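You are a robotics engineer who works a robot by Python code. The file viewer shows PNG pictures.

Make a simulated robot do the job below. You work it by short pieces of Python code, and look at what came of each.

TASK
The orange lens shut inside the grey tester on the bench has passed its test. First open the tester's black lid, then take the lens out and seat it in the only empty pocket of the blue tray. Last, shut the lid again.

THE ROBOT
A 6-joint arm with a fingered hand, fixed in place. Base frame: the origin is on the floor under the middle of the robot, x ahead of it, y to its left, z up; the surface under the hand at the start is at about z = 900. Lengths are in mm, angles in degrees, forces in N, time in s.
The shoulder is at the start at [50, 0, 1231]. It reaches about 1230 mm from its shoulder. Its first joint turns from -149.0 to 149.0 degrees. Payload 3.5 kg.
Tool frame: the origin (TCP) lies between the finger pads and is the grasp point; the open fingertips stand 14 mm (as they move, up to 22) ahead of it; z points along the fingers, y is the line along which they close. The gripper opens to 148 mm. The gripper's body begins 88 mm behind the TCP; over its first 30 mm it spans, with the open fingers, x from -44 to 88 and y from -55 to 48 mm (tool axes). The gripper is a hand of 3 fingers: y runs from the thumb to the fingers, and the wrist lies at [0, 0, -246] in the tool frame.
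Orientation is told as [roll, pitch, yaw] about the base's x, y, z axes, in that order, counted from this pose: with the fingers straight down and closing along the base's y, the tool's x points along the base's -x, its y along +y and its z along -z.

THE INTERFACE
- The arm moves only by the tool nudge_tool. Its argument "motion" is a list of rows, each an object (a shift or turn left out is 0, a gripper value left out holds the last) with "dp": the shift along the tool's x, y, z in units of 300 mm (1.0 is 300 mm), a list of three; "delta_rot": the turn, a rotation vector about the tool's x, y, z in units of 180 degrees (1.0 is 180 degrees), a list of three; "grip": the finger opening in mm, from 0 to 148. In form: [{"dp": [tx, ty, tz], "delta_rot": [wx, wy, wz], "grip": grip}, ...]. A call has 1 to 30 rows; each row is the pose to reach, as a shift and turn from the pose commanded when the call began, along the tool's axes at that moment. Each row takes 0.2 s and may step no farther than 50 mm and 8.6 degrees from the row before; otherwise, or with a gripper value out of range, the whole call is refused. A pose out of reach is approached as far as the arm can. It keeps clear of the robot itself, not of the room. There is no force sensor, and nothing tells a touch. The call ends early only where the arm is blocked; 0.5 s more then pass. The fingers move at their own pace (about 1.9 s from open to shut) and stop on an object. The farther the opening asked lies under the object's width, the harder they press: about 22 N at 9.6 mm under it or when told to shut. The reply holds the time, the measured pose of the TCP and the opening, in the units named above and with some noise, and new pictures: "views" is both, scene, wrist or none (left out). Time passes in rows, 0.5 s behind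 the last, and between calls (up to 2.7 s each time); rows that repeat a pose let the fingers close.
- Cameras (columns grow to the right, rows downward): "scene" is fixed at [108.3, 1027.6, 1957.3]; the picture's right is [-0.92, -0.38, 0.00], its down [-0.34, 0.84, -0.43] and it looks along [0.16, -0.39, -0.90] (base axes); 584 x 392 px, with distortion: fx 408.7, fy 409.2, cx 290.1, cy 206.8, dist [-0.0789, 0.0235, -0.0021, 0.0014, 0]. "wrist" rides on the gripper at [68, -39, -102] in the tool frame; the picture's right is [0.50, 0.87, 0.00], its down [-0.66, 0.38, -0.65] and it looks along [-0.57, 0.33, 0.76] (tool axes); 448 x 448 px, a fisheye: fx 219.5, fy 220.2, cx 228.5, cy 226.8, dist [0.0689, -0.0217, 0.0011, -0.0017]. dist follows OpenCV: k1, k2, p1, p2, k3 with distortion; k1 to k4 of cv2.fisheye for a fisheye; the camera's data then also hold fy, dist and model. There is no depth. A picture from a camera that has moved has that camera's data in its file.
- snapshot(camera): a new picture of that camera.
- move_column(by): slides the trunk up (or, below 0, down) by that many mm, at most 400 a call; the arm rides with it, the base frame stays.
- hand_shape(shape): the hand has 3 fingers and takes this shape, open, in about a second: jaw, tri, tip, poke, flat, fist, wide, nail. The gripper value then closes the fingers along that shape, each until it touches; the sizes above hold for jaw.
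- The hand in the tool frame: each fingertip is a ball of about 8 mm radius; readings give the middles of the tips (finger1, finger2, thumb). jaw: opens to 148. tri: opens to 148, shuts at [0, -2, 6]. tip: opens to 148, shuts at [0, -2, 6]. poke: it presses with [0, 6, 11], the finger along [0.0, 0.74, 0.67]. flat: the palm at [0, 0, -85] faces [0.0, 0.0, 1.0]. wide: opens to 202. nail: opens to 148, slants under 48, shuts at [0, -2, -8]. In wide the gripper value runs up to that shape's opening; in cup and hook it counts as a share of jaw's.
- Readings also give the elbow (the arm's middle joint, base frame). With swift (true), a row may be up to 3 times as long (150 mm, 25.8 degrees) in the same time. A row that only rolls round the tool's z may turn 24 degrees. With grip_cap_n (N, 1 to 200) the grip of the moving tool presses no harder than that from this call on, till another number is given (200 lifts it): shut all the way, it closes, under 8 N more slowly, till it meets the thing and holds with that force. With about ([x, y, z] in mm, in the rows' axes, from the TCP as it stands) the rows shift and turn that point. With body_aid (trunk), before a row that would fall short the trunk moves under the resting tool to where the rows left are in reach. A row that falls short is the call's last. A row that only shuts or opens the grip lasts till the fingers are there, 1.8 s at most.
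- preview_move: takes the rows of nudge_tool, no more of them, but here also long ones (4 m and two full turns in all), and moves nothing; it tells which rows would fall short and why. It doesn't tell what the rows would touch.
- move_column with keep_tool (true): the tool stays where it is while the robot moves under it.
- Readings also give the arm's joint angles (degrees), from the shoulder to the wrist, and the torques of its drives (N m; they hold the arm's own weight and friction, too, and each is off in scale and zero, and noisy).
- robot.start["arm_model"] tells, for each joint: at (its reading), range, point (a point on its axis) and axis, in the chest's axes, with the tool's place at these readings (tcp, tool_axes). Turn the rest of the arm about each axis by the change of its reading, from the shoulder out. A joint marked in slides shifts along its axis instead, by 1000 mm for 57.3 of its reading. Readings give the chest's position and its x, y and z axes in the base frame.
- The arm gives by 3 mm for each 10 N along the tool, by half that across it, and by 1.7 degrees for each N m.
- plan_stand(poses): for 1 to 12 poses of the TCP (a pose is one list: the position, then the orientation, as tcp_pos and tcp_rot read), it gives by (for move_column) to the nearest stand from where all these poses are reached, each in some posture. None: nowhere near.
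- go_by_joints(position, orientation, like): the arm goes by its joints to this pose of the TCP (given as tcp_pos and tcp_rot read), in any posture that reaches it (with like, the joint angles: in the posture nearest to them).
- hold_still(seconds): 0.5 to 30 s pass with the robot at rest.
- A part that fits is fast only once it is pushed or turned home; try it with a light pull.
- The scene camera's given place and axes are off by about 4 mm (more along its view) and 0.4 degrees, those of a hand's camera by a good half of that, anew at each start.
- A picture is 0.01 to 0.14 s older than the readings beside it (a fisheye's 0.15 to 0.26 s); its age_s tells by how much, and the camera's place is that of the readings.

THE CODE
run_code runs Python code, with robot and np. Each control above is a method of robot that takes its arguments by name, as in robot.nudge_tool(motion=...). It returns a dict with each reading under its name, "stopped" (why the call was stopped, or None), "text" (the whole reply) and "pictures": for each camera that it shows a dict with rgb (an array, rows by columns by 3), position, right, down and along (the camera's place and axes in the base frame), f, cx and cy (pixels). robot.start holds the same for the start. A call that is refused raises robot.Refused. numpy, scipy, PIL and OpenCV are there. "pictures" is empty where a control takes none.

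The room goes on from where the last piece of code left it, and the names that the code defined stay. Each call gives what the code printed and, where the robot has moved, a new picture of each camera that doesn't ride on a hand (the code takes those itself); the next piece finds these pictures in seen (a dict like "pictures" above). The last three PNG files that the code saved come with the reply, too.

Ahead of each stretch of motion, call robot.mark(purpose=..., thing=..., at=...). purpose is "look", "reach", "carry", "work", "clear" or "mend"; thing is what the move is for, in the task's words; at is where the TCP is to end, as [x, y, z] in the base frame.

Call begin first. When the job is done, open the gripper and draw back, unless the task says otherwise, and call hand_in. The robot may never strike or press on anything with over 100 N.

Request:
begin()

```text
The code runs in /workdir/runs/start0.
time: 0.0
tcp_pos: [825.2, 303.3, 985.4]
tcp_rot: [0.0, 0.0, 0.0]
gripper_width: 147.9
shape: jaw
fingertips: [[71.3, 41.0, 5.6], [-70.6, 41.2, 6.5], [0.8, -81.8, 6.2]]
joint angles: [-21.3, 0.0, 10.0, 12.5, 0.0, -90.0, -68.7]
joint torques: [0.01, 0.15, -0.04, -0.09, -0.03, -0.02, 0.01]
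elbow: [733.2, 269.5, 1231.5]
trunk travel left (down, up): [-746.0, 224.0]
chest position: [-0.4, -0.0, 1230.2]
chest axes: [[1.0, 0.0, 0.0], [0.0, 1.0, -0.0001], [0.0, 0.0001, 1.0]]
at 0 s; pictures: scene
```

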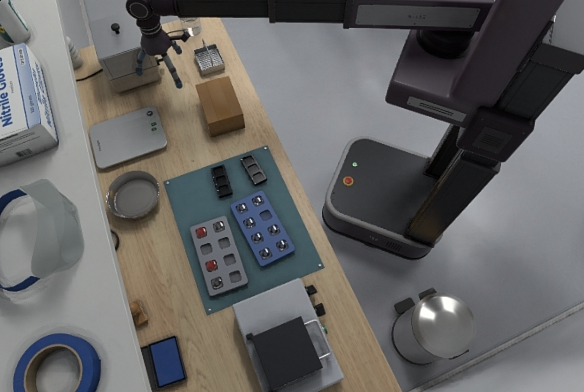

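```python
import numpy as np, cv2
from PIL import Image
print({k:v for k,v in robot.start.items() if k!='pictures'})
for k,p in robot.start['pictures'].items():
    print(k,{a:b for a,b in p.items() if a!='rgb'})
s=robot.snapshot(camera='scene'); w=robot.snapshot(camera='wrist')
print({a:b for a,b in w['pictures']['wrist'].items() if a!='rgb'})
ims=[robot.snapshot(camera='scene')['pictures']['scene']['rgb'].astype(float) for i in range(8)]
S0=np.mean(ims,0).astype(np.uint8)
Image.fromarray(S0).resize((1752,1176),Image.BICUBIC).save('s0.png')
Image.fromarray(S0[250:392,210:370]).resize((1280,1136),Image.BICUBIC).save('s0c.png')
Image.fromarray(w['pictures']['wrist']['rgb']).resize((896,896),Image.BICUBIC).save('w0.png')
```

```text
{'stopped': None, 'text': 'time: 0.0\ntcp_pos: [825.2, 303.3, 985.4]\ntcp_rot: [0.0, 0.0, 0.0]\ngripper_width: 147.9\nshape: jaw\nfingertips: [[71.3, 41.0, 5.6], [-70.6, 41.2, 6.5], [0.8, -81.8, 6.2]]\njoint angles: [-21.3, 0.0, 10.0, 12.5, 0.0, -90.0, -68.7]\njoint torques: [0.01, 0.15, -0.04, -0.09, -0.03, -0.02, 0.01]\nelbow: [733.2, 269.5, 1231.5]\ntrunk travel left (down, up): [-746.0, 224.0]\nchest position: [-0.4, -0.0, 1230.2]\nchest axes: [[1.0, 0.0, 0.0], [0.0, 1.0, -0.0001], [0.0, 0.0001, 1.0]]', 'time': 0.0, 'tcp_pos': [825.2, 303.3, 985.4], 'tcp_rot': [0.0, 0.0, 0.0], 'gripper_width': 147.9, 'shape': 'jaw', 'fingertips': [[71.3, 41.0, 5.6], [-70.6, 41.2, 6.5], [0.8, -81.8, 6.2]], 'joint angles': [-21.3, 0.0, 10.0, 12.5, 0.0, -90.0, -68.7], 'joint torques': [0.01, 0.15, -0.04, -0.09, -0.03, -0.02, 0.01], 'elbow': [733.2, 269.5, 1231.5], 'trunk travel left (down, up)': [-746.0, 224.0], 'chest position': [-0.4, -0.0, 1230.2], 'chest axes': [[1.0, 0.0, 0.0], [0.0, 1.0, -0.0001], [0.0, 0.0001, 1.0]], 'arm_model': {'at': [-21.32, 0.0, 10.03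, 12.52, 0.0, -90.0, -68.68], 'range': [[-147.0, 147.0], [0.0, 0.0], [0.0, 16.0], [0.0, 16.0], [-164.0, 164.0], [-115.0, 115.0], [-172.0, 172.0]], 'point': [[50.0, -0.1, -109.9], [50.0, -0.1, 0.1], [511.3, 179.9, 0.1], [733.5, 266.6, 0.1], [733.5, 266.6, 0.1], [826.7, 302.9, 0.1], [826.7, 302.9, -64.9]], 'axis': [[0.0, 0.0001, -1.0], [0.0, 0.0, 0.0], [0.9316, 0.3635, 0.0], [0.9316, 0.3635, 0.0], [0.9316, 0.3635, 0.0], [0.3635, -0.9316, 0.0], [0.0, 0.0, -1.0]], 'slides': [False, False, True, True, False, False, False], 'tcp': [826.7, 302.9, -245.6], 'tool_axes': [[-1.0, 0.0, 0.0], [0.0, 1.0, 0.0], [0.0, 0.0, -1.0]]}}
scene {'position': array([ 108.3, 1027.6, 1957.3]), 'right': array([-0.9248, -0.3805,  0.    ]), 'down': array([-0.3442,  0.8367, -0.4259]), 'along': array([ 0.162 , -0.3939, -0.9048]), 'f': 408.7, 'cx': 290.1, 'cy': 206.8, 'fy': 409.2, 'dist': array([-0.0789,  0.0235, -0.0021,  0.0014,  0.    ]), 'model': 'radial', 'age_s': 0.047}
wrist {'position': array([ 758.9,  264.2, 1086. ]), 'right': array([-0.5006,  0.8657,  0.0012]), 'down': array([0.6554, 0.378 , 0.6539]), 'along': array([ 0.5656,  0.328 , -0.7566]), 'f': 219.5, 'cx': 228.5, 'cy': 226.8, 'fy': 220.2, 'dist': array([ 0.0689, -0.0217,  0.0011, -0.0017]), 'model': 'fisheye', 'age_s': 0.225}
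{'position': array([ 758.9,  264.2, 1086. ]), 'right': array([-0.5006,  0.8657,  0.0012]), 'down': array([0.6554, 0.378 , 0.6539]), 'along': array([ 0.5656,  0.328 , -0.7566]), 'f': 219.5, 'cx': 228.5, 'cy': 226.8, 'fy': 220.2, 'dist': array([ 0.0689, -0.0217,  0.0011, -0.0017]), 'model': 'fisheye', 'age_s': 0.225}
at 0 s; pictures: s0.png, s0c.png, w0.png
```

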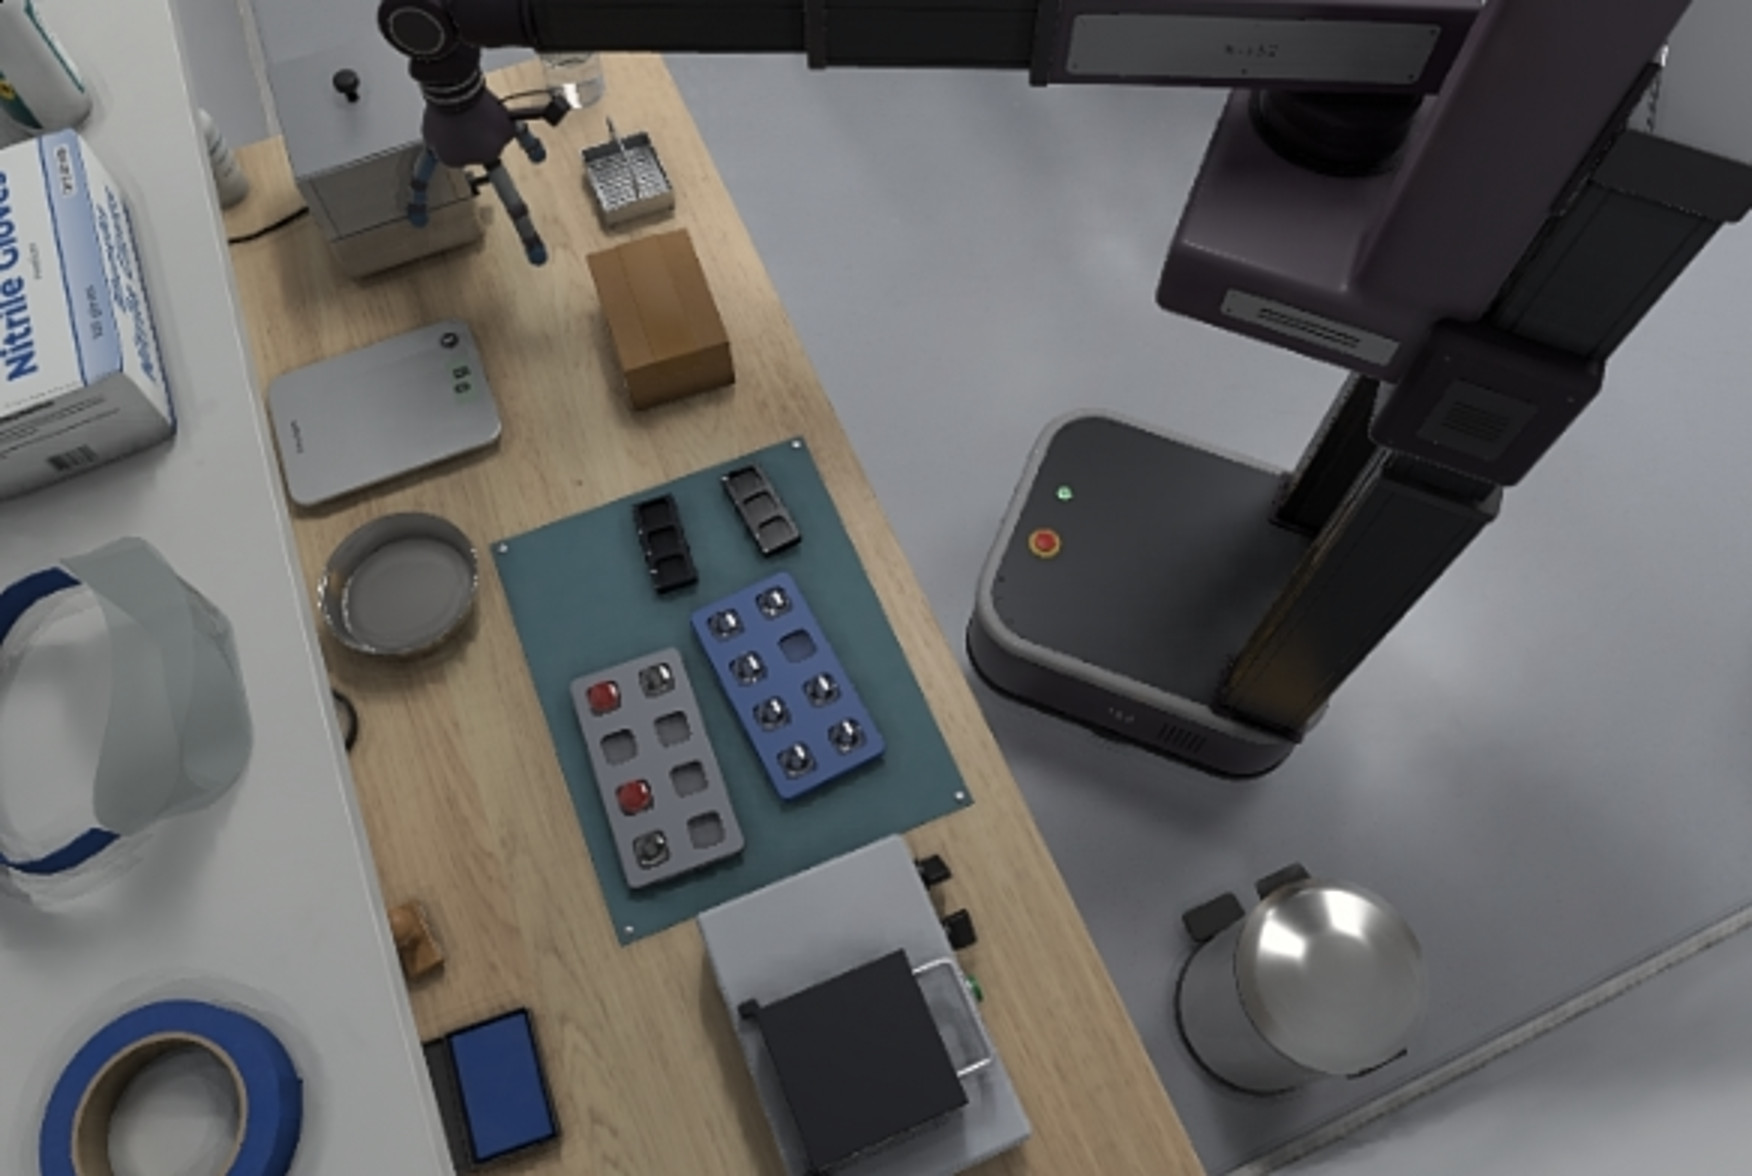

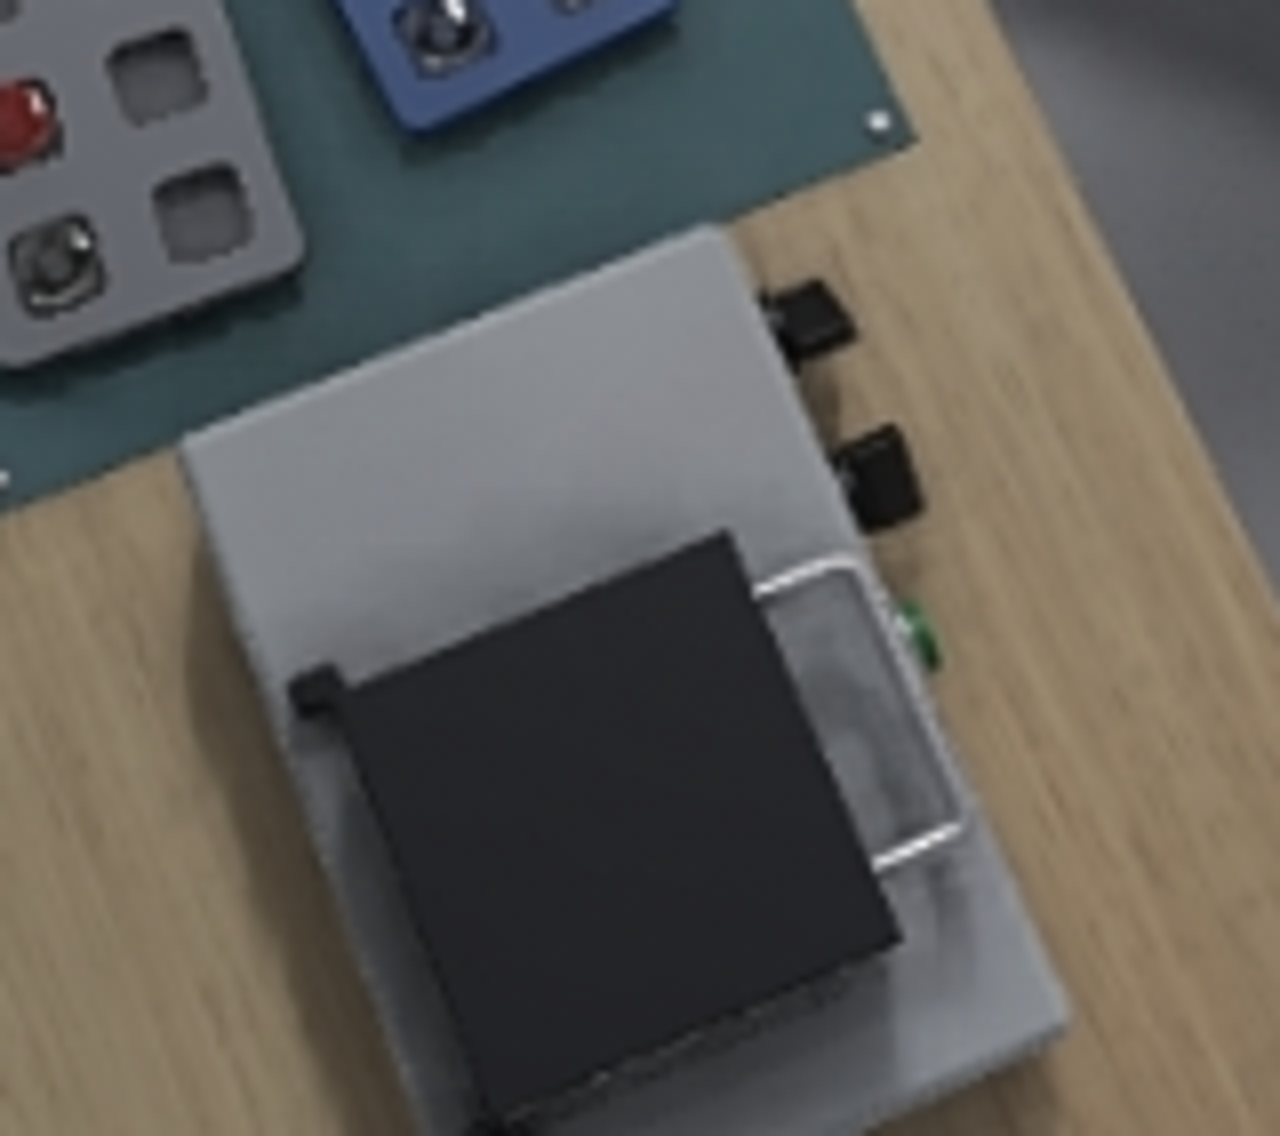

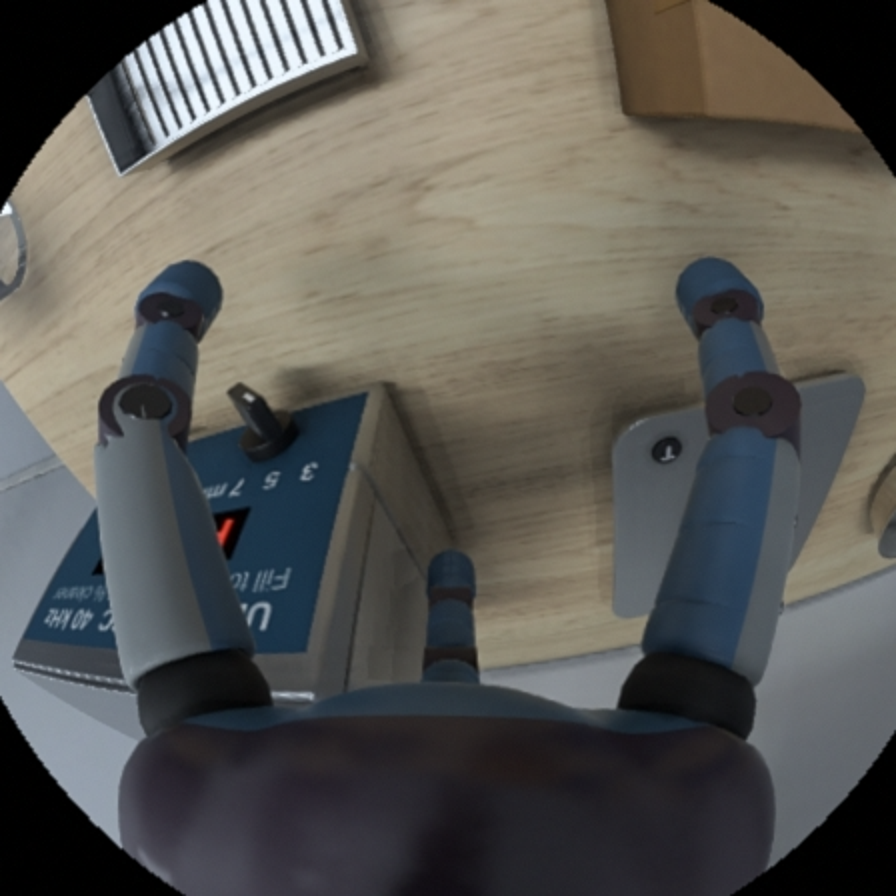

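```python
from scipy.spatial.transform import Rotation as Rot
np.set_printoptions(precision=1,suppress=True,linewidth=160)
SC=robot.start['pictures']['scene']
def Km(c): return np.array([[c['f'],0,c['cx']],[0,c['fy'],c['cy']],[0,0,1.]])
def Rc(c): return np.array([c['right'],c['down'],c['along']],float).T
def ray(c,uv):
    p=np.array(uv,float).reshape(-1,1,2)
    if c['model']=='fisheye': n=cv2.fisheye.undistortPoints(p,Km(c),np.array(c['dist'],float))
    else: n=cv2.undistortPoints(p,Km(c),np.array(c['dist'],float))
    n=n.reshape(-1,2); d=np.c_[n,np.ones(len(n))]@Rc(c).T
    d/=np.linalg.norm(d,axis=1)[:,None]
    return d if np.ndim(uv)>1 else d[0]
def onz(c,uv,z):
    d=ray(c,uv); o=np.array(c['position'],float)
    return o+d*((z-o[2])/d[...,2:3])
def proj(c,P):
    P=np.array(P,float); q=(P.reshape(-1,3)-c['position'])@Rc(c)
    if c['model']=='fisheye':
        r=np.hypot(q[:,0],q[:,1]); th=np.arctan2(r,q[:,2]); k=c['dist']
        td=th*(1+k[0]*th**2+k[1]*th**4+k[2]*th**6+k[3]*th**8)
        uv=np.c_[c['f']*td*q[:,0]/np.maximum(r,1e-9)+c['cx'],c['fy']*td*q[:,1]/np.maximum(r,1e-9)+c['cy']]
    else:
        uv=cv2.projectPoints(q.reshape(-1,1,3),np.zeros(3),np.zeros(3),Km(c),np.array(c['dist'],float))[0].reshape(-1,2)
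    return uv if P.ndim>1 else uv[0]
def tri(obs):
    A=np.zeros((3,3));b=np.zeros(3)
    for c,uv in obs:
        d=ray(c,uv);M=np.eye(3)-np.outer(d,d);A+=M;b+=M@np.array(c['position'])
    P=np.linalg.solve(A,b)
    return P,[np.round(proj(c,P)-uv,1) for c,uv in obs]
f3=lambda u,v:((u+.5)/3-.5,(v+.5)/3-.5)
fc=lambda u,v:((u+.5)/8-.5+210,(v+.5)/8-.5+250)
for n,uv in dict(mat1=f3(492,543),mat2=f3(802,436),mat3=f3(973,802),mat4=f3(621,945),edge1=f3(660,55),edge2=f3(1200,1170),bl1=f3(690,612),bl2=f3(788,570),bl3=f3(886,750),bl4=f3(785,798),empty=f3(796,645),box=f3(735,383),box2=f3(637,408)).items():
    print(n,onz(SC,uv,900),onz(SC,uv,915))
for n,uv in dict(t1=fc(182,440),t2=fc(718,222),t3=fc(1070,1020),l1=fc(340,692),l2=fc(728,530),l3=fc(903,938),l4=fc(505,1115),h1=fc(755,595),h2=fc(850,562),h3=fc(962,825),h4=fc(875,865),hinge=fc(315,692)).items():
    print(n,[onz(SC,uv,z) for z in (950,1000,1050)])
print(proj(SC,[[825-71,303+41,980],[825+71,303+41,980],[825,303-82,980]])*3)
W0=w['pictures']['wrist']
f2=lambda u,v:((u+.5)/2-.5,(v+.5)/2-.5)
print(tri([(SC,f3(481,240)),(W0,f2(385,385))]))
# top-down rectified picture
def ortho(c,img,z,x0,x1,y0,y1,res):
    # image: up=+x, left=+y
    xs=np.arange(x1,x0,-res);ys=np.arange(y1,y0,-res)
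    X,Y=np.meshgrid(xs,ys,indexing='ij');P=np.c_[X.ravel(),Y.ravel(),np.full(X.size,z)]
    uv=proj(c,P).astype(np.float32).reshape(X.shape+(2,))
    return cv2.remap(img,uv[...,0],uv[...,1],cv2.INTER_CUBIC)
Image.fromarray(ortho(SC,S0,900,100,1100,100,1300,1)).save('o.png')
```

```text
mat1 [677.9 631.4 900. ] [669.8 637.  915. ]
mat2 [443.5 400.  900. ] [438.7 408.9 915. ]
mat3 [145.8 697.6 900. ] [145.3 702.2 915. ]
mat4 [379.4 931.8 900. ] [375.6 933.1 915. ]
edge1 [836.7 -50.9 900. ] [826.3 -35.6 915. ]
edge2 [-130.6  916.7  900. ] [-127.2  918.3  915. ]
bl1 [462.1 624.3 900. ] [457.1 630.  915. ]
bl2 [393.5 547.1 900. ] [389.5 553.9 915. ]
bl3 [236.1 681.6 900. ] [234.3 686.6 915. ]
bl4 [302.7 758.1 900. ] [299.9 761.9 915. ]
empty [354.1 617.2 900. ] [350.6 623.  915. ]
box [535.7 365.9 900. ] [529.7 375.2 915. ]
box2 [617.3 433.2 900. ] [610.1 441.7 915. ]
t1 [array([319.2, 889.5, 950. ]), array([ 308.7,  896.3, 1000. ]), array([ 298.3,  903.2, 1050. ])]
t2 [array([192.3, 762.2, 950. ]), array([ 188.2,  775.4, 1000. ]), array([ 184. ,  788.5, 1050. ])]
t3 [array([ 10.1, 944.1, 950. ]), array([  15. ,  948.2, 1000. ]), array([  19.8,  952.4, 1050. ])]
l1 [array([243. , 939.6, 950. ]), array([ 236.3,  944. , 1000. ]), array([ 229.6,  948.4, 1050. ])]
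l2 [array([153.7, 850.5, 950. ]), array([ 151.4,  859.3, 1000. ]), array([ 149.2,  868.1, 1050. ])]
l3 [array([ 62.7, 941. , 950. ]), array([  65. ,  945.3, 1000. ]), array([  67.3,  949.6, 1050. ])]
l4 [array([ 150.8, 1029.5,  950. ]), array([ 148.7, 1029.4, 1000. ]), array([ 146.6, 1029.3, 1050. ])]
h1 [array([138.9, 865.6, 950. ]), array([ 137.4,  873.6, 1000. ]), array([ 135.9,  881.6, 1050. ])]
h2 [array([115.9, 845.4, 950. ]), array([ 115.5,  854.5, 1000. ]), array([ 115.1,  863.5, 1050. ])]
h3 [array([ 57.8, 904.7, 950. ]), array([  60.3,  910.8, 1000. ]), array([  62.8,  916.9, 1050. ])]
h4 [array([ 77.5, 925. , 950. ]), array([  79.1,  930.1, 1000. ]), array([  80.6,  935.2, 1050. ])]
hinge [array([249.9, 942.5, 950. ]), array([ 242.9,  946.8, 1000. ]), array([ 235.8,  951. , 1050. ])]
[[546.  255.5]
 [430.3 217.9]
 [544.7 156.4]]
(array([886.5, 292.5, 894.9]), [array([1.5, 0.9]), array([-1.7,  5. ])])
at 0 s; pictures: o.png
```

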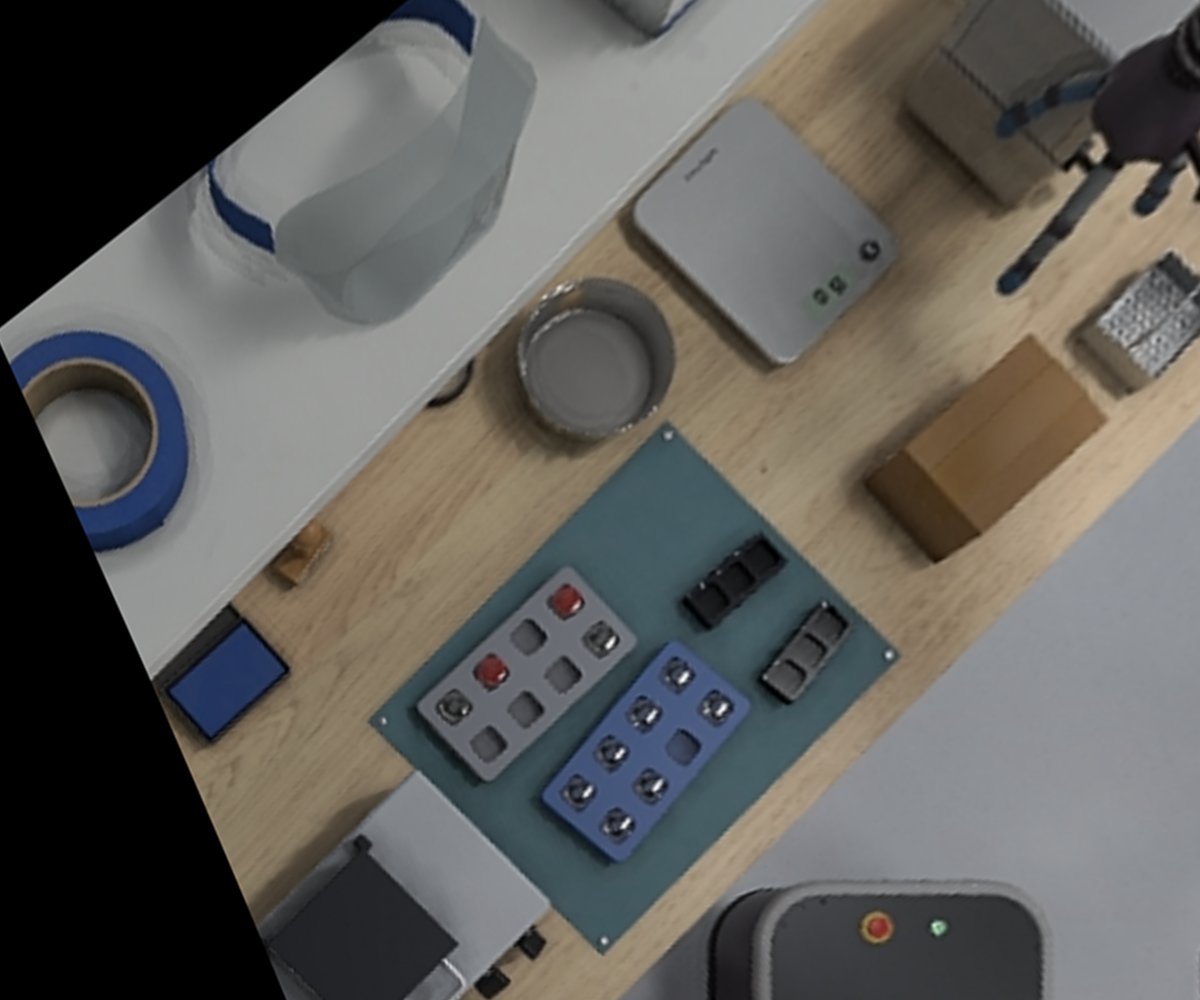

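```python
R0=np.diag([-1.,1,-1])
def Rt(rpy): return Rot.from_euler('xyz',rpy,degrees=True).as_matrix()@R0
def rpy_of(R): return Rot.from_matrix(R@R0.T).as_euler('xyz',degrees=True)
s2=np.sqrt(.5)
U=np.array([s2,s2,0]);V=np.array([-s2,s2,0]);Z=np.array([0,0,1.])
def B(u,v,z): return u*U+v*V+z*Z
def uvz(P): P=np.array(P); return np.stack([P@U,P@V,P@Z],-1)
cmd_p=np.array(robot.start['tcp_pos'],float); cmd_R=Rt([0,0,0])
def rows_for(poses,p0=None,R0_=None):
    p0=cmd_p if p0 is None else p0; R_=cmd_R if R0_ is None else R0_
    rows=[]
    for p,R,g in poses:
        r={'dp':list(map(float,R_.T@(np.array(p)-p0)/300)),'delta_rot':list(map(float,Rot.from_matrix(R_.T@R).as_rotvec()/np.pi))}
        if g is not None: r['grip']=float(g)
        rows.append(r)
    return rows
for dz in (20,50,100,150):
    print(dz,robot.preview_move(motion=rows_for([(cmd_p+[0,0,dz],cmd_R,None)]))['text'])
print(robot.preview_move(motion=rows_for([(cmd_p+[-50,50,100],cmd_R,None),(B(680,200,1100),Rt([0,0,-30]),None),(B(680,560,1100),Rt([0,0,-45]),None)]))['text'])
print(robot.plan_stand(poses=[list(B(686,560,1020))+[0,0,-45]]))
print(robot.plan_stand(poses=[list(B(686,560,1020))+[0,0,-45],list(B(860,560,1170))+[0,0,-45]]))
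print(uvz(cmd_p),uvz([352,620,910]))
```

```text
20 would fall short: row 1 (row 1: the arm can't take that pose from this posture; short by 20.0 mm and 0.0 degrees; no clear posture reaches the last pose from here; with body_aid the robot looks for a place from which the rows are in reach)
fingertips at the last pose, as now bent (base frame): [[756.0, 344.0, 999.0], [898.0, 344.0, 999.0], [827.0, 221.0, 999.0]]
50 would fall short: row 1 (row 1: the arm can't take that pose from this posture; short by 51.0 mm and 0.0 degrees; the last pose is in reach with the trunk moved by 50.0 mm; with body_aid the robot looks for a place from which the rows are in reach)
fingertips at the last pose, as now bent (base frame): [[756.0, 344.0, 1029.0], [898.0, 344.0, 1029.0], [827.0, 221.0, 1029.0]]
100 would fall short: row 1 (row 1: the arm can't take that pose from this posture; short by 101.0 mm and 0.0 degrees; the last pose is in reach with the trunk moved by 100.0 mm; with body_aid the robot looks for a place from which the rows are in reach)
fingertips at the last pose, as now bent (base frame): [[756.0, 344.0, 1079.0], [898.0, 344.0, 1079.0], [827.0, 221.0, 1079.0]]
150 would fall short: row 1 (row 1: the arm can't take that pose from this posture; short by 151.0 mm and 0.0 degrees; the last pose is in reach with the trunk moved by 150.0 mm; with body_aid the robot looks for a place from which the rows are in reach)
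fingertips at the last pose, as now bent (base frame): [[756.0, 344.0, 1129.0], [898.0, 344.0, 1129.0], [827.0, 221.0, 1129.0]]
would fall short: row 1, 2, 3 (row 1: the arm can't take that pose from this posture; short by 122.0 mm and 0.0 degrees; no clear posture reaches the last pose from here; with body_aid the robot looks for a place from which the rows are in reach)
fingertips at the last pose, as now bent (base frame): [[65.0, 956.0, 1094.0], [166.0, 855.0, 1094.0], [28.0, 819.0, 1094.0]]
{'stopped': None, 'text': 'by: None', 'by': None, 'pictures': {}}
{'stopped': None, 'text': 'by: None', 'by': None, 'pictures': {}}
[ 798.  -369.   985.4] [687.3 189.5 910. ]
at 0 s; pictures: scene
```

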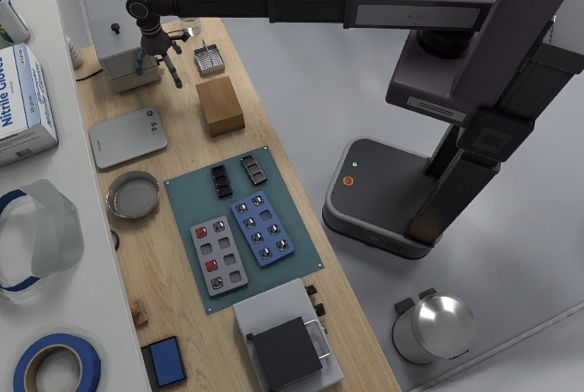

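```python
robot.mark(purpose='reach',thing="tester's black lid",at=[825,303,1115])
r=robot.nudge_tool(motion=rows_for([(cmd_p+[0,0,dz],cmd_R,None) for dz in (15,35,60,85,110,130)]))
print(r['text'])
```

```text
time: 0.3
tcp_pos: [825.2, 303.1, 985.4]
tcp_rot: [0.0, 0.0, 0.0]
gripper_width: 147.9
shape: jaw
fingertips: [[71.3, 41.0, 5.6], [-70.6, 41.2, 6.5], [0.8, -81.8, 6.2]]
joint angles: [-21.3, 0.0, 10.0, 12.5, 0.0, -90.0, -68.7]
joint torques: [-0.15, 0.12, -0.09, -0.03, 0.0, -0.01, 0.02]
elbow: [732.0, 266.9, 1230.3]
out of reach, approached as far as the arm can: row 1 (row 1: the arm can't take that pose from this posture; short by 15.0 mm and 0.0 degrees)
joints allow a turn about the tool's z of: [240.0, -100.0]
trunk travel left (down, up): [-746.0, 224.0]
chest position: [-0.4, -0.0, 1230.2]
chest axes: [[1.0, 0.0, 0.0], [0.0, 1.0, -0.0001], [0.0, 0.0001, 1.0]]
at 0 s; pictures: scene
```

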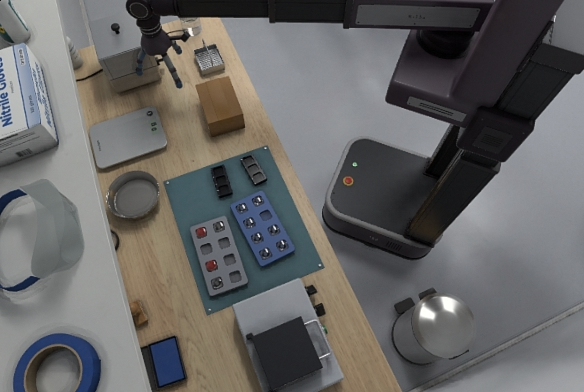

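```python
from scipy.spatial.transform import Slerp
def brief(r):
    print('t',r['time'],'uvz',uvz(r['tcp_pos']),'rot',r['tcp_rot'],'w',r['gripper_width'],'chest',r['chest position'][2],'stop',r['stopped'])
    print('  q',r['joint angles'],'tq',r['joint torques'],'tips',r['fingertips'])
    for l in r['text'].split('\n'):
        if 'reach' in l or 'block' in l or 'short' in l: print('  !!',l)
def column(dz):
    global cmd_p,last
    last=robot.move_column(by=float(dz)); cmd_p=cmd_p+[0,0,dz]; brief(last); return last
def run(poses,**kw):
    global cmd_p,cmd_R,last
    last=robot.nudge_tool(motion=rows_for(poses),**kw)
    cmd_p=np.array(poses[-1][0],float); cmd_R=poses[-1][1]; brief(last); return last
def ease(n):
    # trapezoid-like profile
    w=np.minimum(np.minimum(np.arange(1,n+1),np.arange(n,0,-1))/3.,1.0)
    return np.cumsum(w)/w.sum()
def line(p1,R1,g0=None,g1=None,n=None,step=45,rstep=7.5,p0=None,Ra=None):
    p0=cmd_p if p0 is None else p0; Ra=cmd_R if Ra is None else Ra
    d=np.linalg.norm(np.array(p1)-p0); a=np.degrees(Rot.from_matrix(Ra.T@R1).magnitude())
    if n is None:
        n=1
        while np.max(np.diff(np.r_[0,ease(n)]))*max(d/step,a/rstep)>1: n+=1
    sl=Slerp([0,1],Rot.from_matrix([Ra,R1]))
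    return [(p0+(np.array(p1)-p0)*s,sl(min(s,1)).as_matrix(),None if g1 is None else g0+(g1-g0)*s) for s in ease(n)]
def shot(n=4,cam='wrist'):
    ps=[robot.snapshot(camera=cam)['pictures'][cam] for i in range(n+1)][1:]
    c=dict(ps[-1]); c['rgb']=np.mean([p['rgb'].astype(float) for p in ps],0).round().astype(np.uint8)
    for k in ('position','right','down','along'): c[k]=np.mean([p[k] for p in ps],0)
    return c
def save(c,name,k=2,box=None,gain=1.0,gamma=1.0):
    im=c['rgb'] if isinstance(c,dict) else c
    if box: im=im[box[1]:box[3],box[0]:box[2]]
    im=(np.clip((im/255.*gain),0,1)**gamma*255).astype(np.uint8)
    Image.fromarray(im).resize((im.shape[1]*k,im.shape[0]*k),Image.BICUBIC).save(name)
cmd_p=np.array([825.2,303.2,985.4])
tgt=B(665,500,1115.4)
robot.mark(purpose='reach',thing="tester's black lid",at=list(tgt))
column(130)
P=line(tgt,Rt([0,0,-45]),148,60)
pv=robot.preview_move(motion=rows_for(P)); print(len(P),pv['text'])
if 'would fall short' not in pv['text']:
    run(P)
    W1=shot(); save(W1,'w1.png',3)
```

```text
t 2.3 uvz [ 800.1 -370.5 1115.2] rot [0.0, 0.0, 0.0] w 147.9 chest 1362.4 stop None
  q [-21.3, 0.0, 10.0, 12.5, 0.0, -90.0, -68.7] tq [-0.2, 0.12, -0.25, 0.01, -0.02, 0.02, 0.01] tips [[71.3, 41.0, 5.6], [-70.6, 41.2, 6.5], [0.8, -81.8, 6.2]]
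22 every row is in reach
fingertips at the last pose, as now bent (base frame): [[97.0, 903.0, 1109.0], [197.0, 803.0, 1109.0], [60.0, 766.0, 1109.0]]
t 7.2 uvz [ 666.1  499.4 1114.9] rot [-0.3, -0.1, -45.0] w 58.7 chest 1362.2 stop None
  q [-85.2, 0.0, 10.1, 12.1, 0.0, -90.2, 40.2] tq [-0.15, 0.11, 0.14, 0.14, 0.14, 0.03, 0.05] tips [[32.1, 18.7, 6.7], [-32.4, 19.6, 5.7], [-0.1, -37.5, 5.9]]
at 7 s; pictures: scene, w1.png
```

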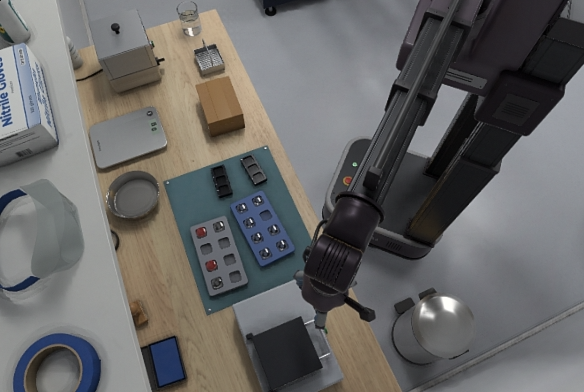

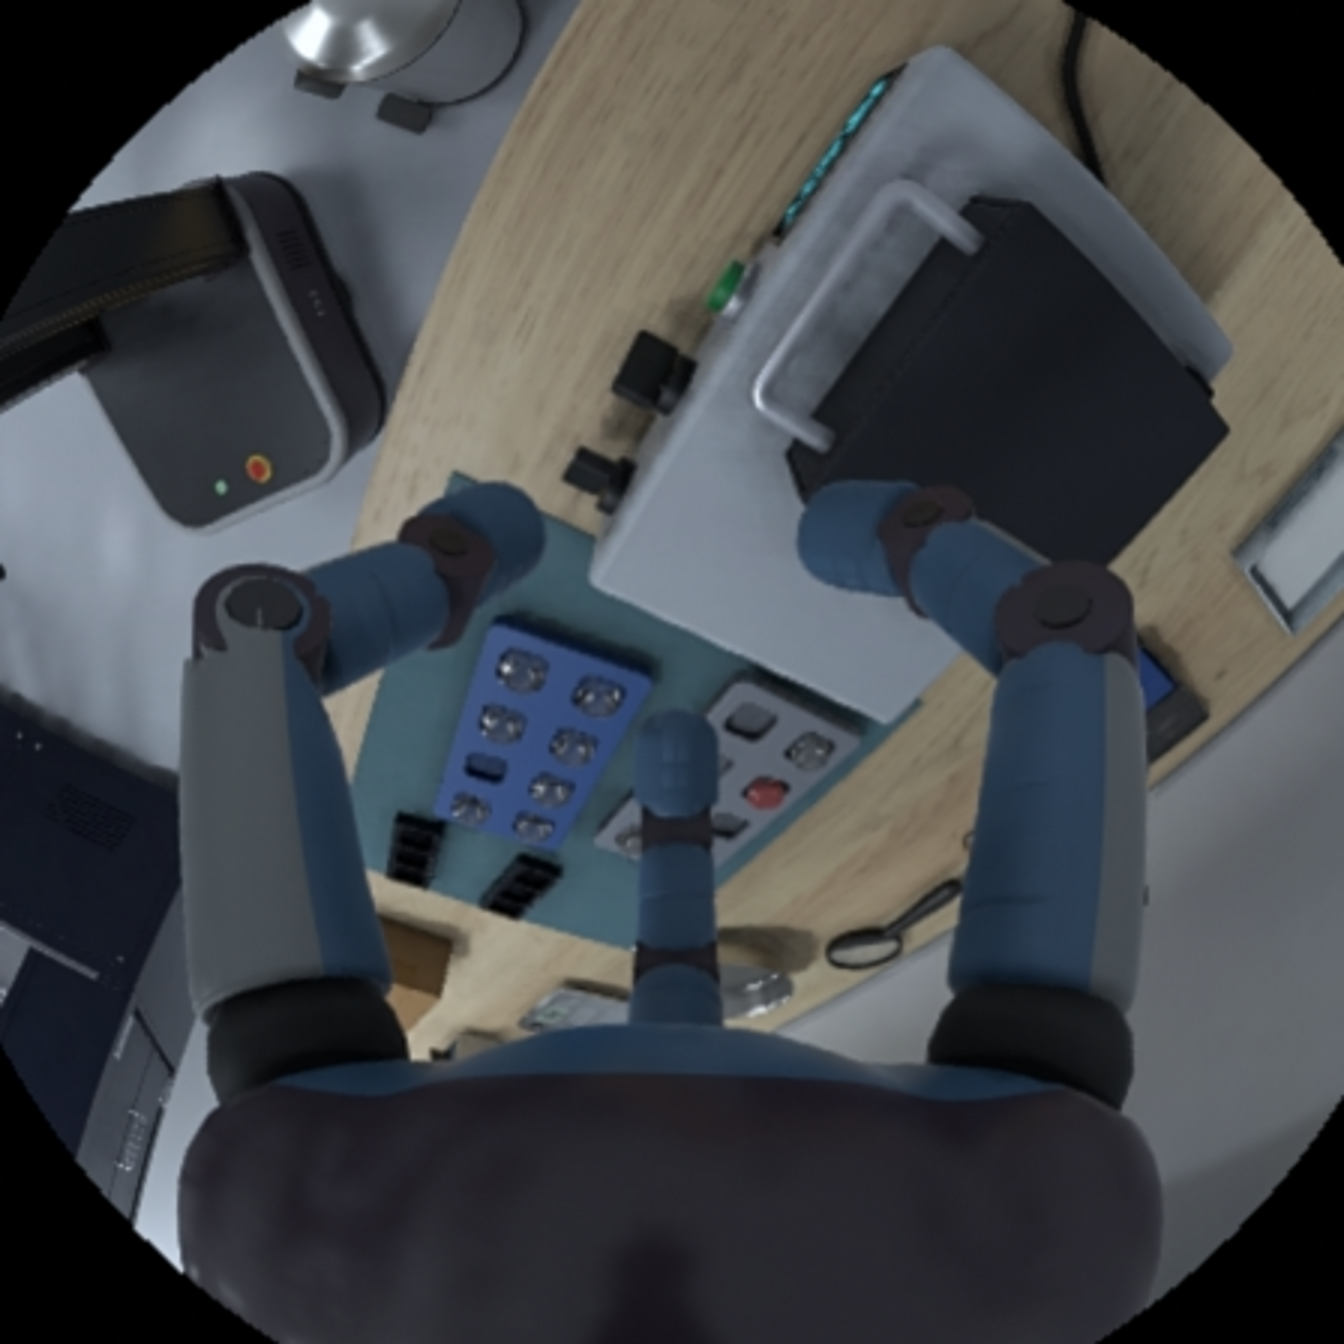

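```python
W1=shot(10); S1=shot(8,'scene')
save(W1,'a.png',7,(230,0,430,200),1.3,0.7)
save(W1,'b.png',10,(130,195,240,295),1.3,0.8)
save(S1,'c.png',10,(235,300,350,392),1.3,0.6)
print(uvz(W1['position']))
```

```text
[ 628.5  567.4 1216.9]
at 7 s; pictures: a.png, b.png, c.png
```

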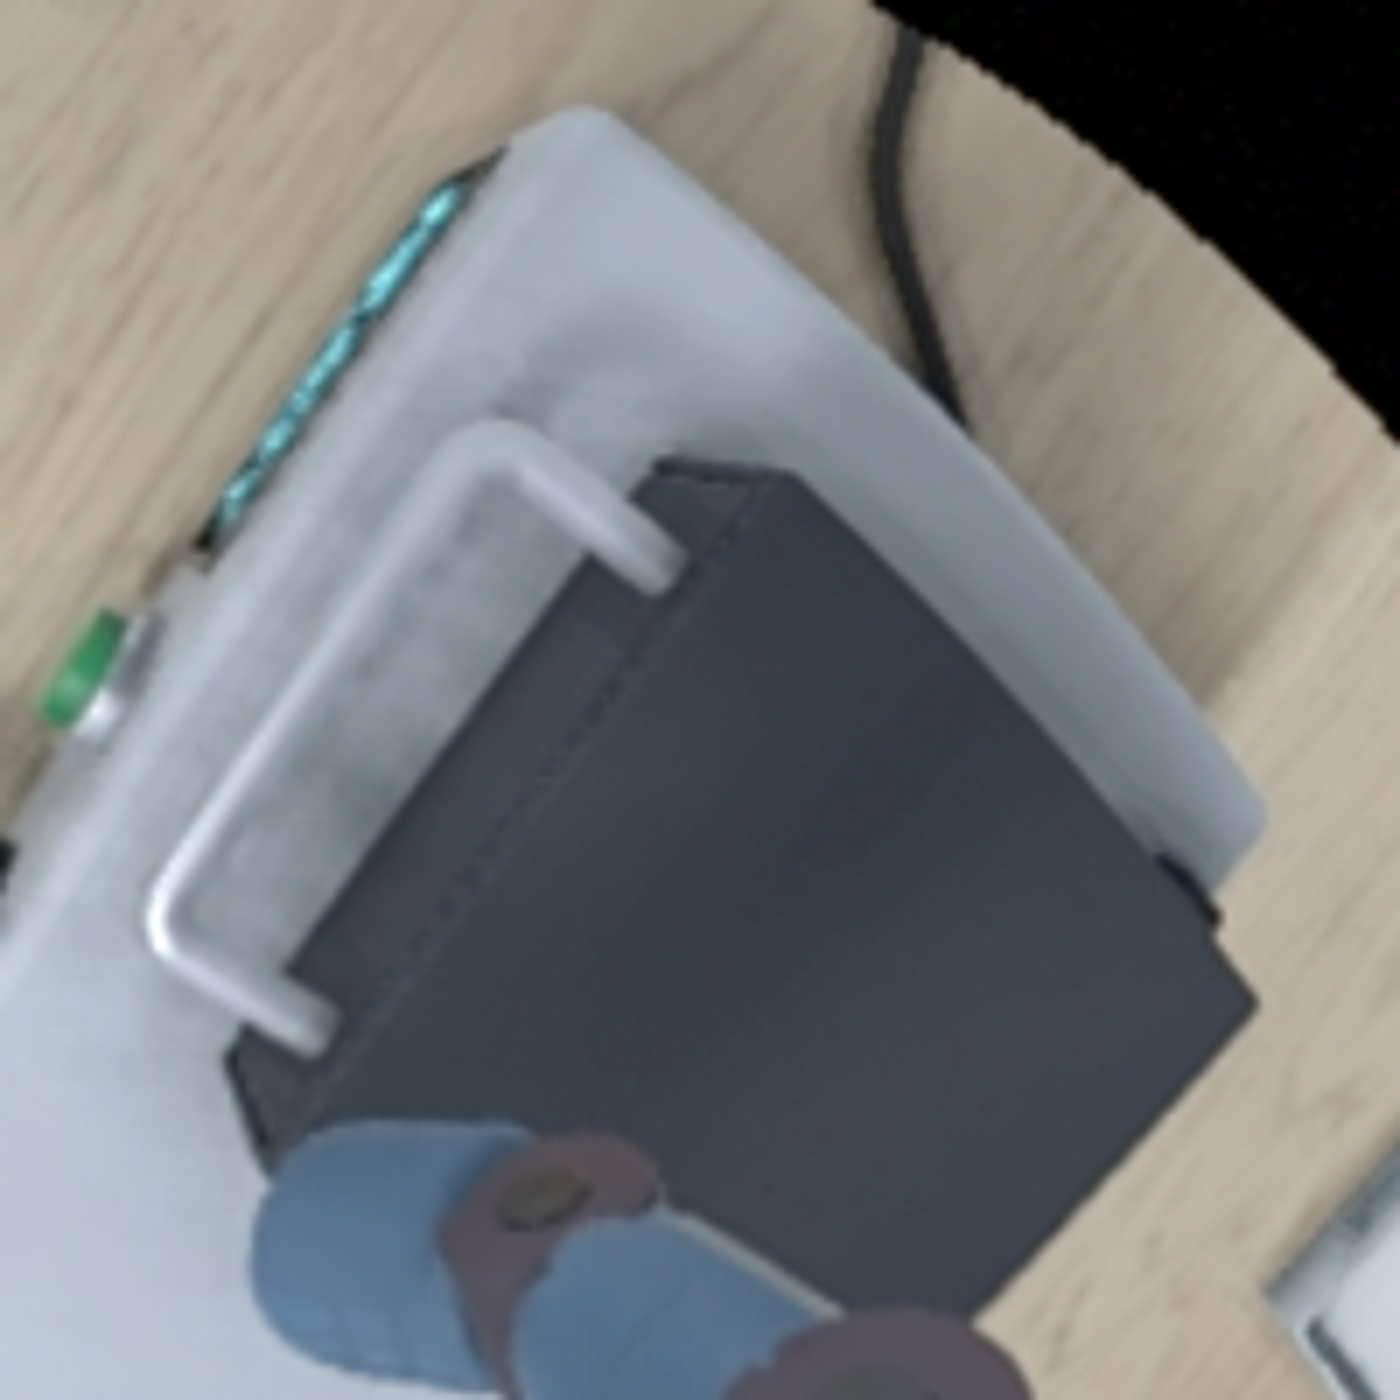

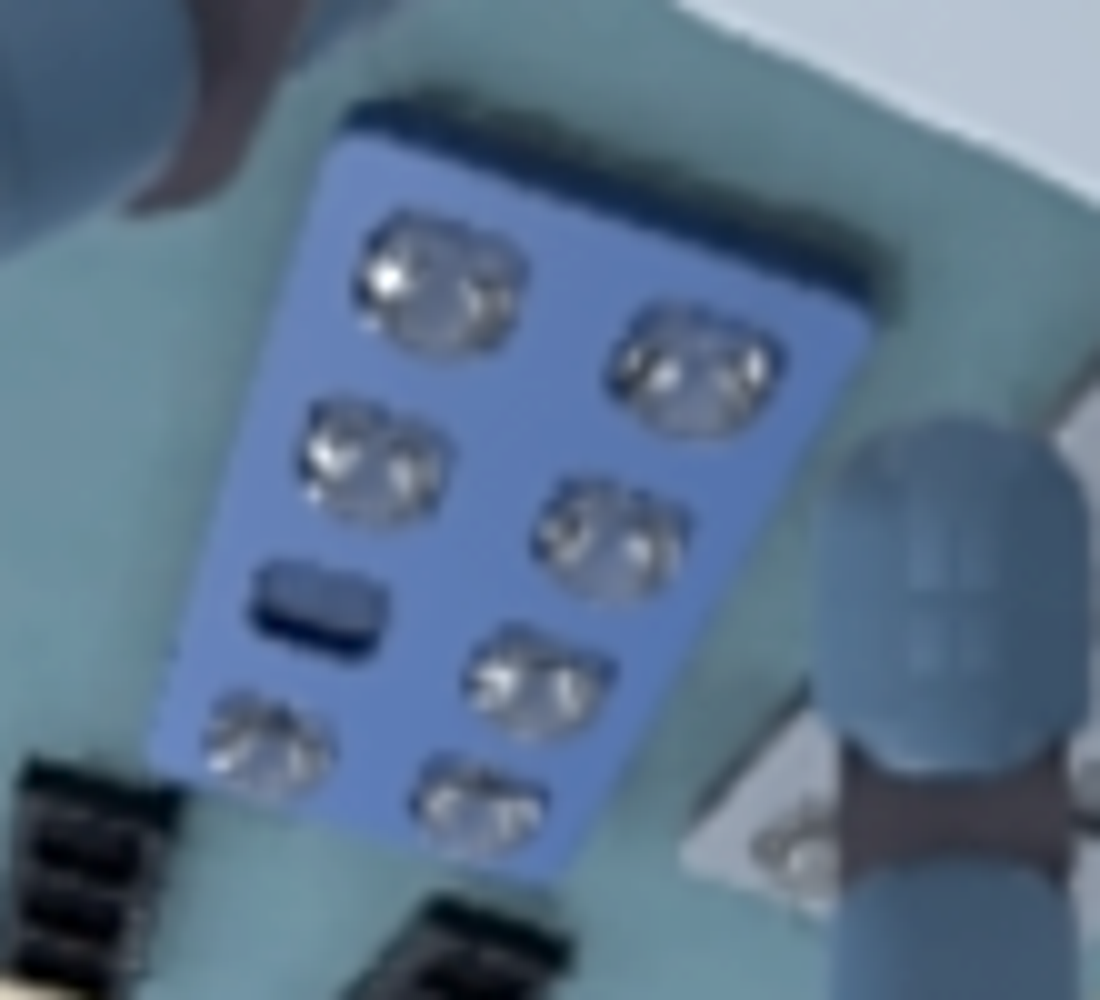

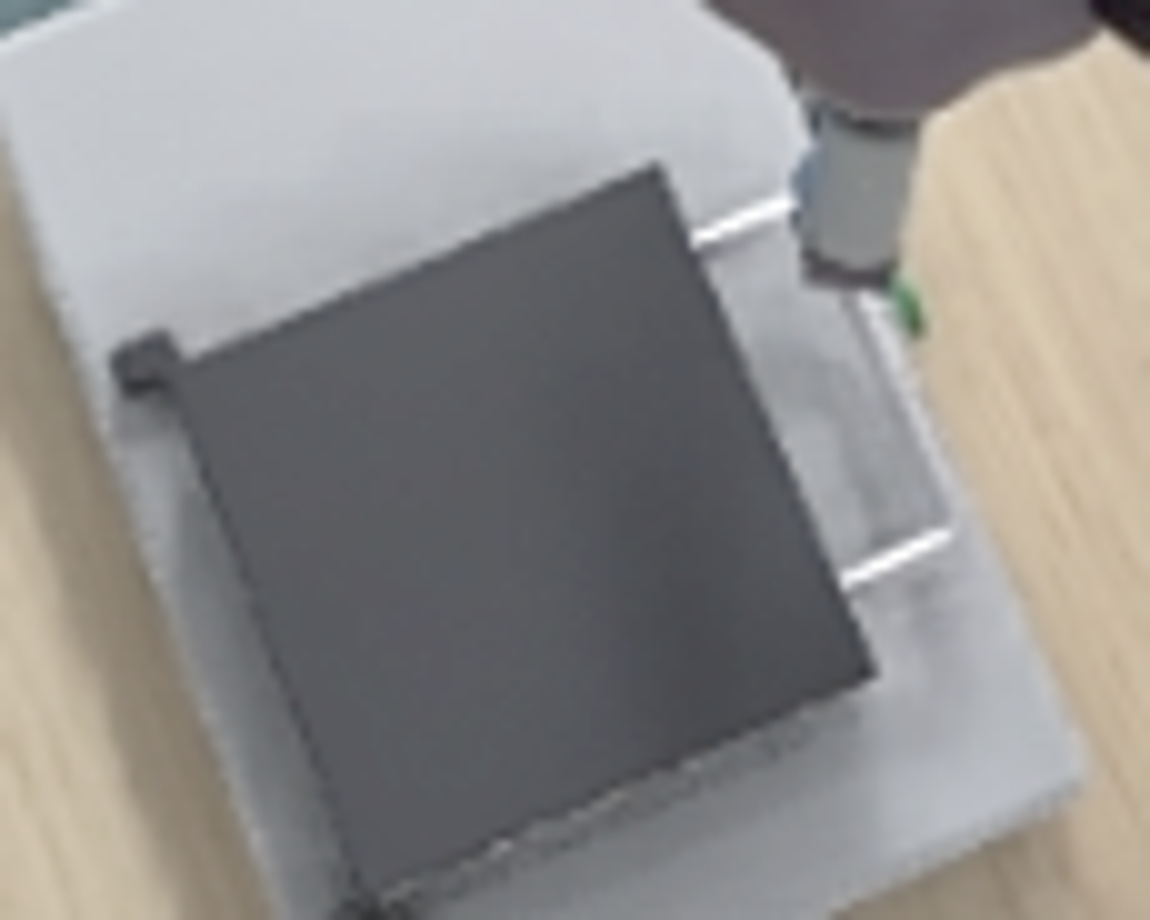

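```python
def F(k,x0=0,y0=0): return lambda u,v:np.array(((u+.5)/k-.5+x0,(v+.5)/k-.5+y0))
fa=F(7,230,0);fb=F(10,130,195);fs=F(10,235,300);f3=F(3);fc=F(8,210,250)
pairs=dict(ltFL=(fs(878,677),fa(793,472)),ltBL=(fs(370,895),fa(1260,1002)),hL=(fs(948,533),fa(492,445)),hR=(fc(850,565),fa(165,925)),
 rootL=(fs(842,584),fa(668,575)),rootR=(fs(694,243),fa(322,1035)),tFR=(fc(718,222),f3(592,582)),tBR=(fc(182,440),f3(888,724)),
 matFL=(f3(973,802),f3(455,472)),matBL=(f3(621,945),f3(921,703)),empty=(f3(796,645),fb(320,608)),blFL=(f3(884,748),fb(338,128)),blBL=(f3(785,796),fb(880,310)),estop=(f3(1045,542),f3(258,468)))
for n,(a,b) in pairs.items():
    P,e=tri([(SC,a),(W1,b)]);print(n,uvz(P),e)
for z in (980,990,1000,1010):
    print(z,[uvz(onz(W1,p,z)) for p in (fa(655,460),fa(224,1060),fa(1160,855),fa(1220,920),fa(1268,815))])
```

```text
ltFL [ 714.3  625.2 1005.6] [array([0.8, 0.6]), array([-0.3,  2.2])]
ltBL [ 834.6  623.9 1008.2] [array([0.5, 0.6]), array([-0.6,  1.3])]
hL [684.6 603.5 988.1] [array([1.2, 0.9]), array([-0.2,  3.3])]
hR [684.3 521.3 984.4] [array([ 0., -0.]), array([ 0., -0.])]
rootL [712.8 604.  995.5] [array([0.8, 0.7]), array([-0.5,  2.3])]
rootR [713.8 519.5 988.3] [array([0.1, 0.3]), array([-0.4,  0.5])]
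tFR [673.5 402.2 952.8] [array([ 0.4, -0.8]), array([ 1.5, -0.4])]
tBR [853.8 404.3 958.1] [array([ 0.1, -0.4]), array([ 0.5, -0.3])]
matFL [588.1 383.8 878.7] [array([ 1.2, -0.9]), array([2.4, 0.3])]
matBL [928.9 384.1 880.6] [array([ 0. , -0.7]), array([ 0.7, -0.5])]
empty [682.  183.2 898.2] [array([ 1.3, -1.2]), array([ 2.2, -0.1])]
blFL [643.8 308.3 893.6] [array([ 1.4, -1.4]), array([ 3., -0.])]
blBL [748.2 317.2 892.5] [array([ 0.2, -0.4]), array([ 0.5, -0.2])]
estop [ 179.3 -105.4  260.5] [array([ 2.3, -0.1]), array([1.6, 1.3])]
980 [array([705.5, 621.3, 980. ]), array([705.9, 506.5, 980. ]), array([820.3, 635.4, 980. ]), array([840.7, 636.9, 980. ]), array([833.7, 657.4, 980. ])]
990 [array([702.2, 619. , 990. ]), array([702.6, 509. , 990. ]), array([812.2, 632.5, 990. ]), array([831.7, 633.9, 990. ]), array([825.1, 653.6, 990. ])]
1000 [array([ 699. ,  616.7, 1000. ]), array([ 699.3,  511.6, 1000. ]), array([ 804.1,  629.6, 1000. ]), array([ 822.8,  631. , 1000. ]), array([ 816.4,  649.8, 1000. ])]
1010 [array([ 695.7,  614.4, 1010. ]), array([ 696.1,  514.2, 1010. ]), array([ 796. ,  626.8, 1010. ]), array([ 813.8,  628.1, 1010. ]), array([ 807.7,  646. , 1010. ])]
at 7 s; pictures: none, as the robot has not moved
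```

```python
L=245.7
def Rh(t,yaw=15): return Rot.from_rotvec(-V*np.radians(t)).as_matrix()@Rt([0,0,yaw])
Hc=1115.4+L   # commanded wrist height
def onplane(p,R): 
    p=np.array(p,float); p[2]=Hc+L*R[2,2]; return p
def fix(P): return [(onplane(p,R),R,g) for p,R,g in P]
def column(dz):
    global cmd_p,last,Hc
    last=robot.move_column(by=float(dz)); cmd_p=cmd_p+[0,0,dz]; Hc+=dz; brief(last); return last
r1=last
views={'W0':(W0,robot.start),'W1':(W1,r1)}
robot.mark(purpose='reach',thing="tester's black lid",at=list(B(680,562,1000)))
P=fix(line(B(680,562,0)+[0,0,1119],Rh(10),60,28))
pv=robot.preview_move(motion=rows_for(P)); print(len(P),pv['text'])
if 'would fall short' not in pv['text']:
    r2=run(P)
    W2=shot(10); save(W2,'w2.png',3,None,1.2,0.8); views['W2']=(W2,r2)
    S2=shot(6,'scene')
```

```text
11 every row is in reach
fingertips at the last pose, as now bent (base frame): [[50.0, 889.0, 1110.0], [111.0, 905.0, 1120.0], [96.0, 842.0, 1110.0]]
t 10.0 uvz [ 682.1  561.  1119.4] rot [5.2, -8.6, 14.9] w 26.6 chest 1361.0 stop None
  q [-89.6, 0.0, 10.7, 12.6, -7.0, -82.8, -15.1] tq [0.42, 0.09, -0.34, -0.21, -0.05, 0.16, -0.01] tips [[16.2, 10.4, 5.6], [-16.6, 9.6, 3.6], [-0.6, -20.7, 6.0]]
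at 10 s; pictures: scene, w2.png
```

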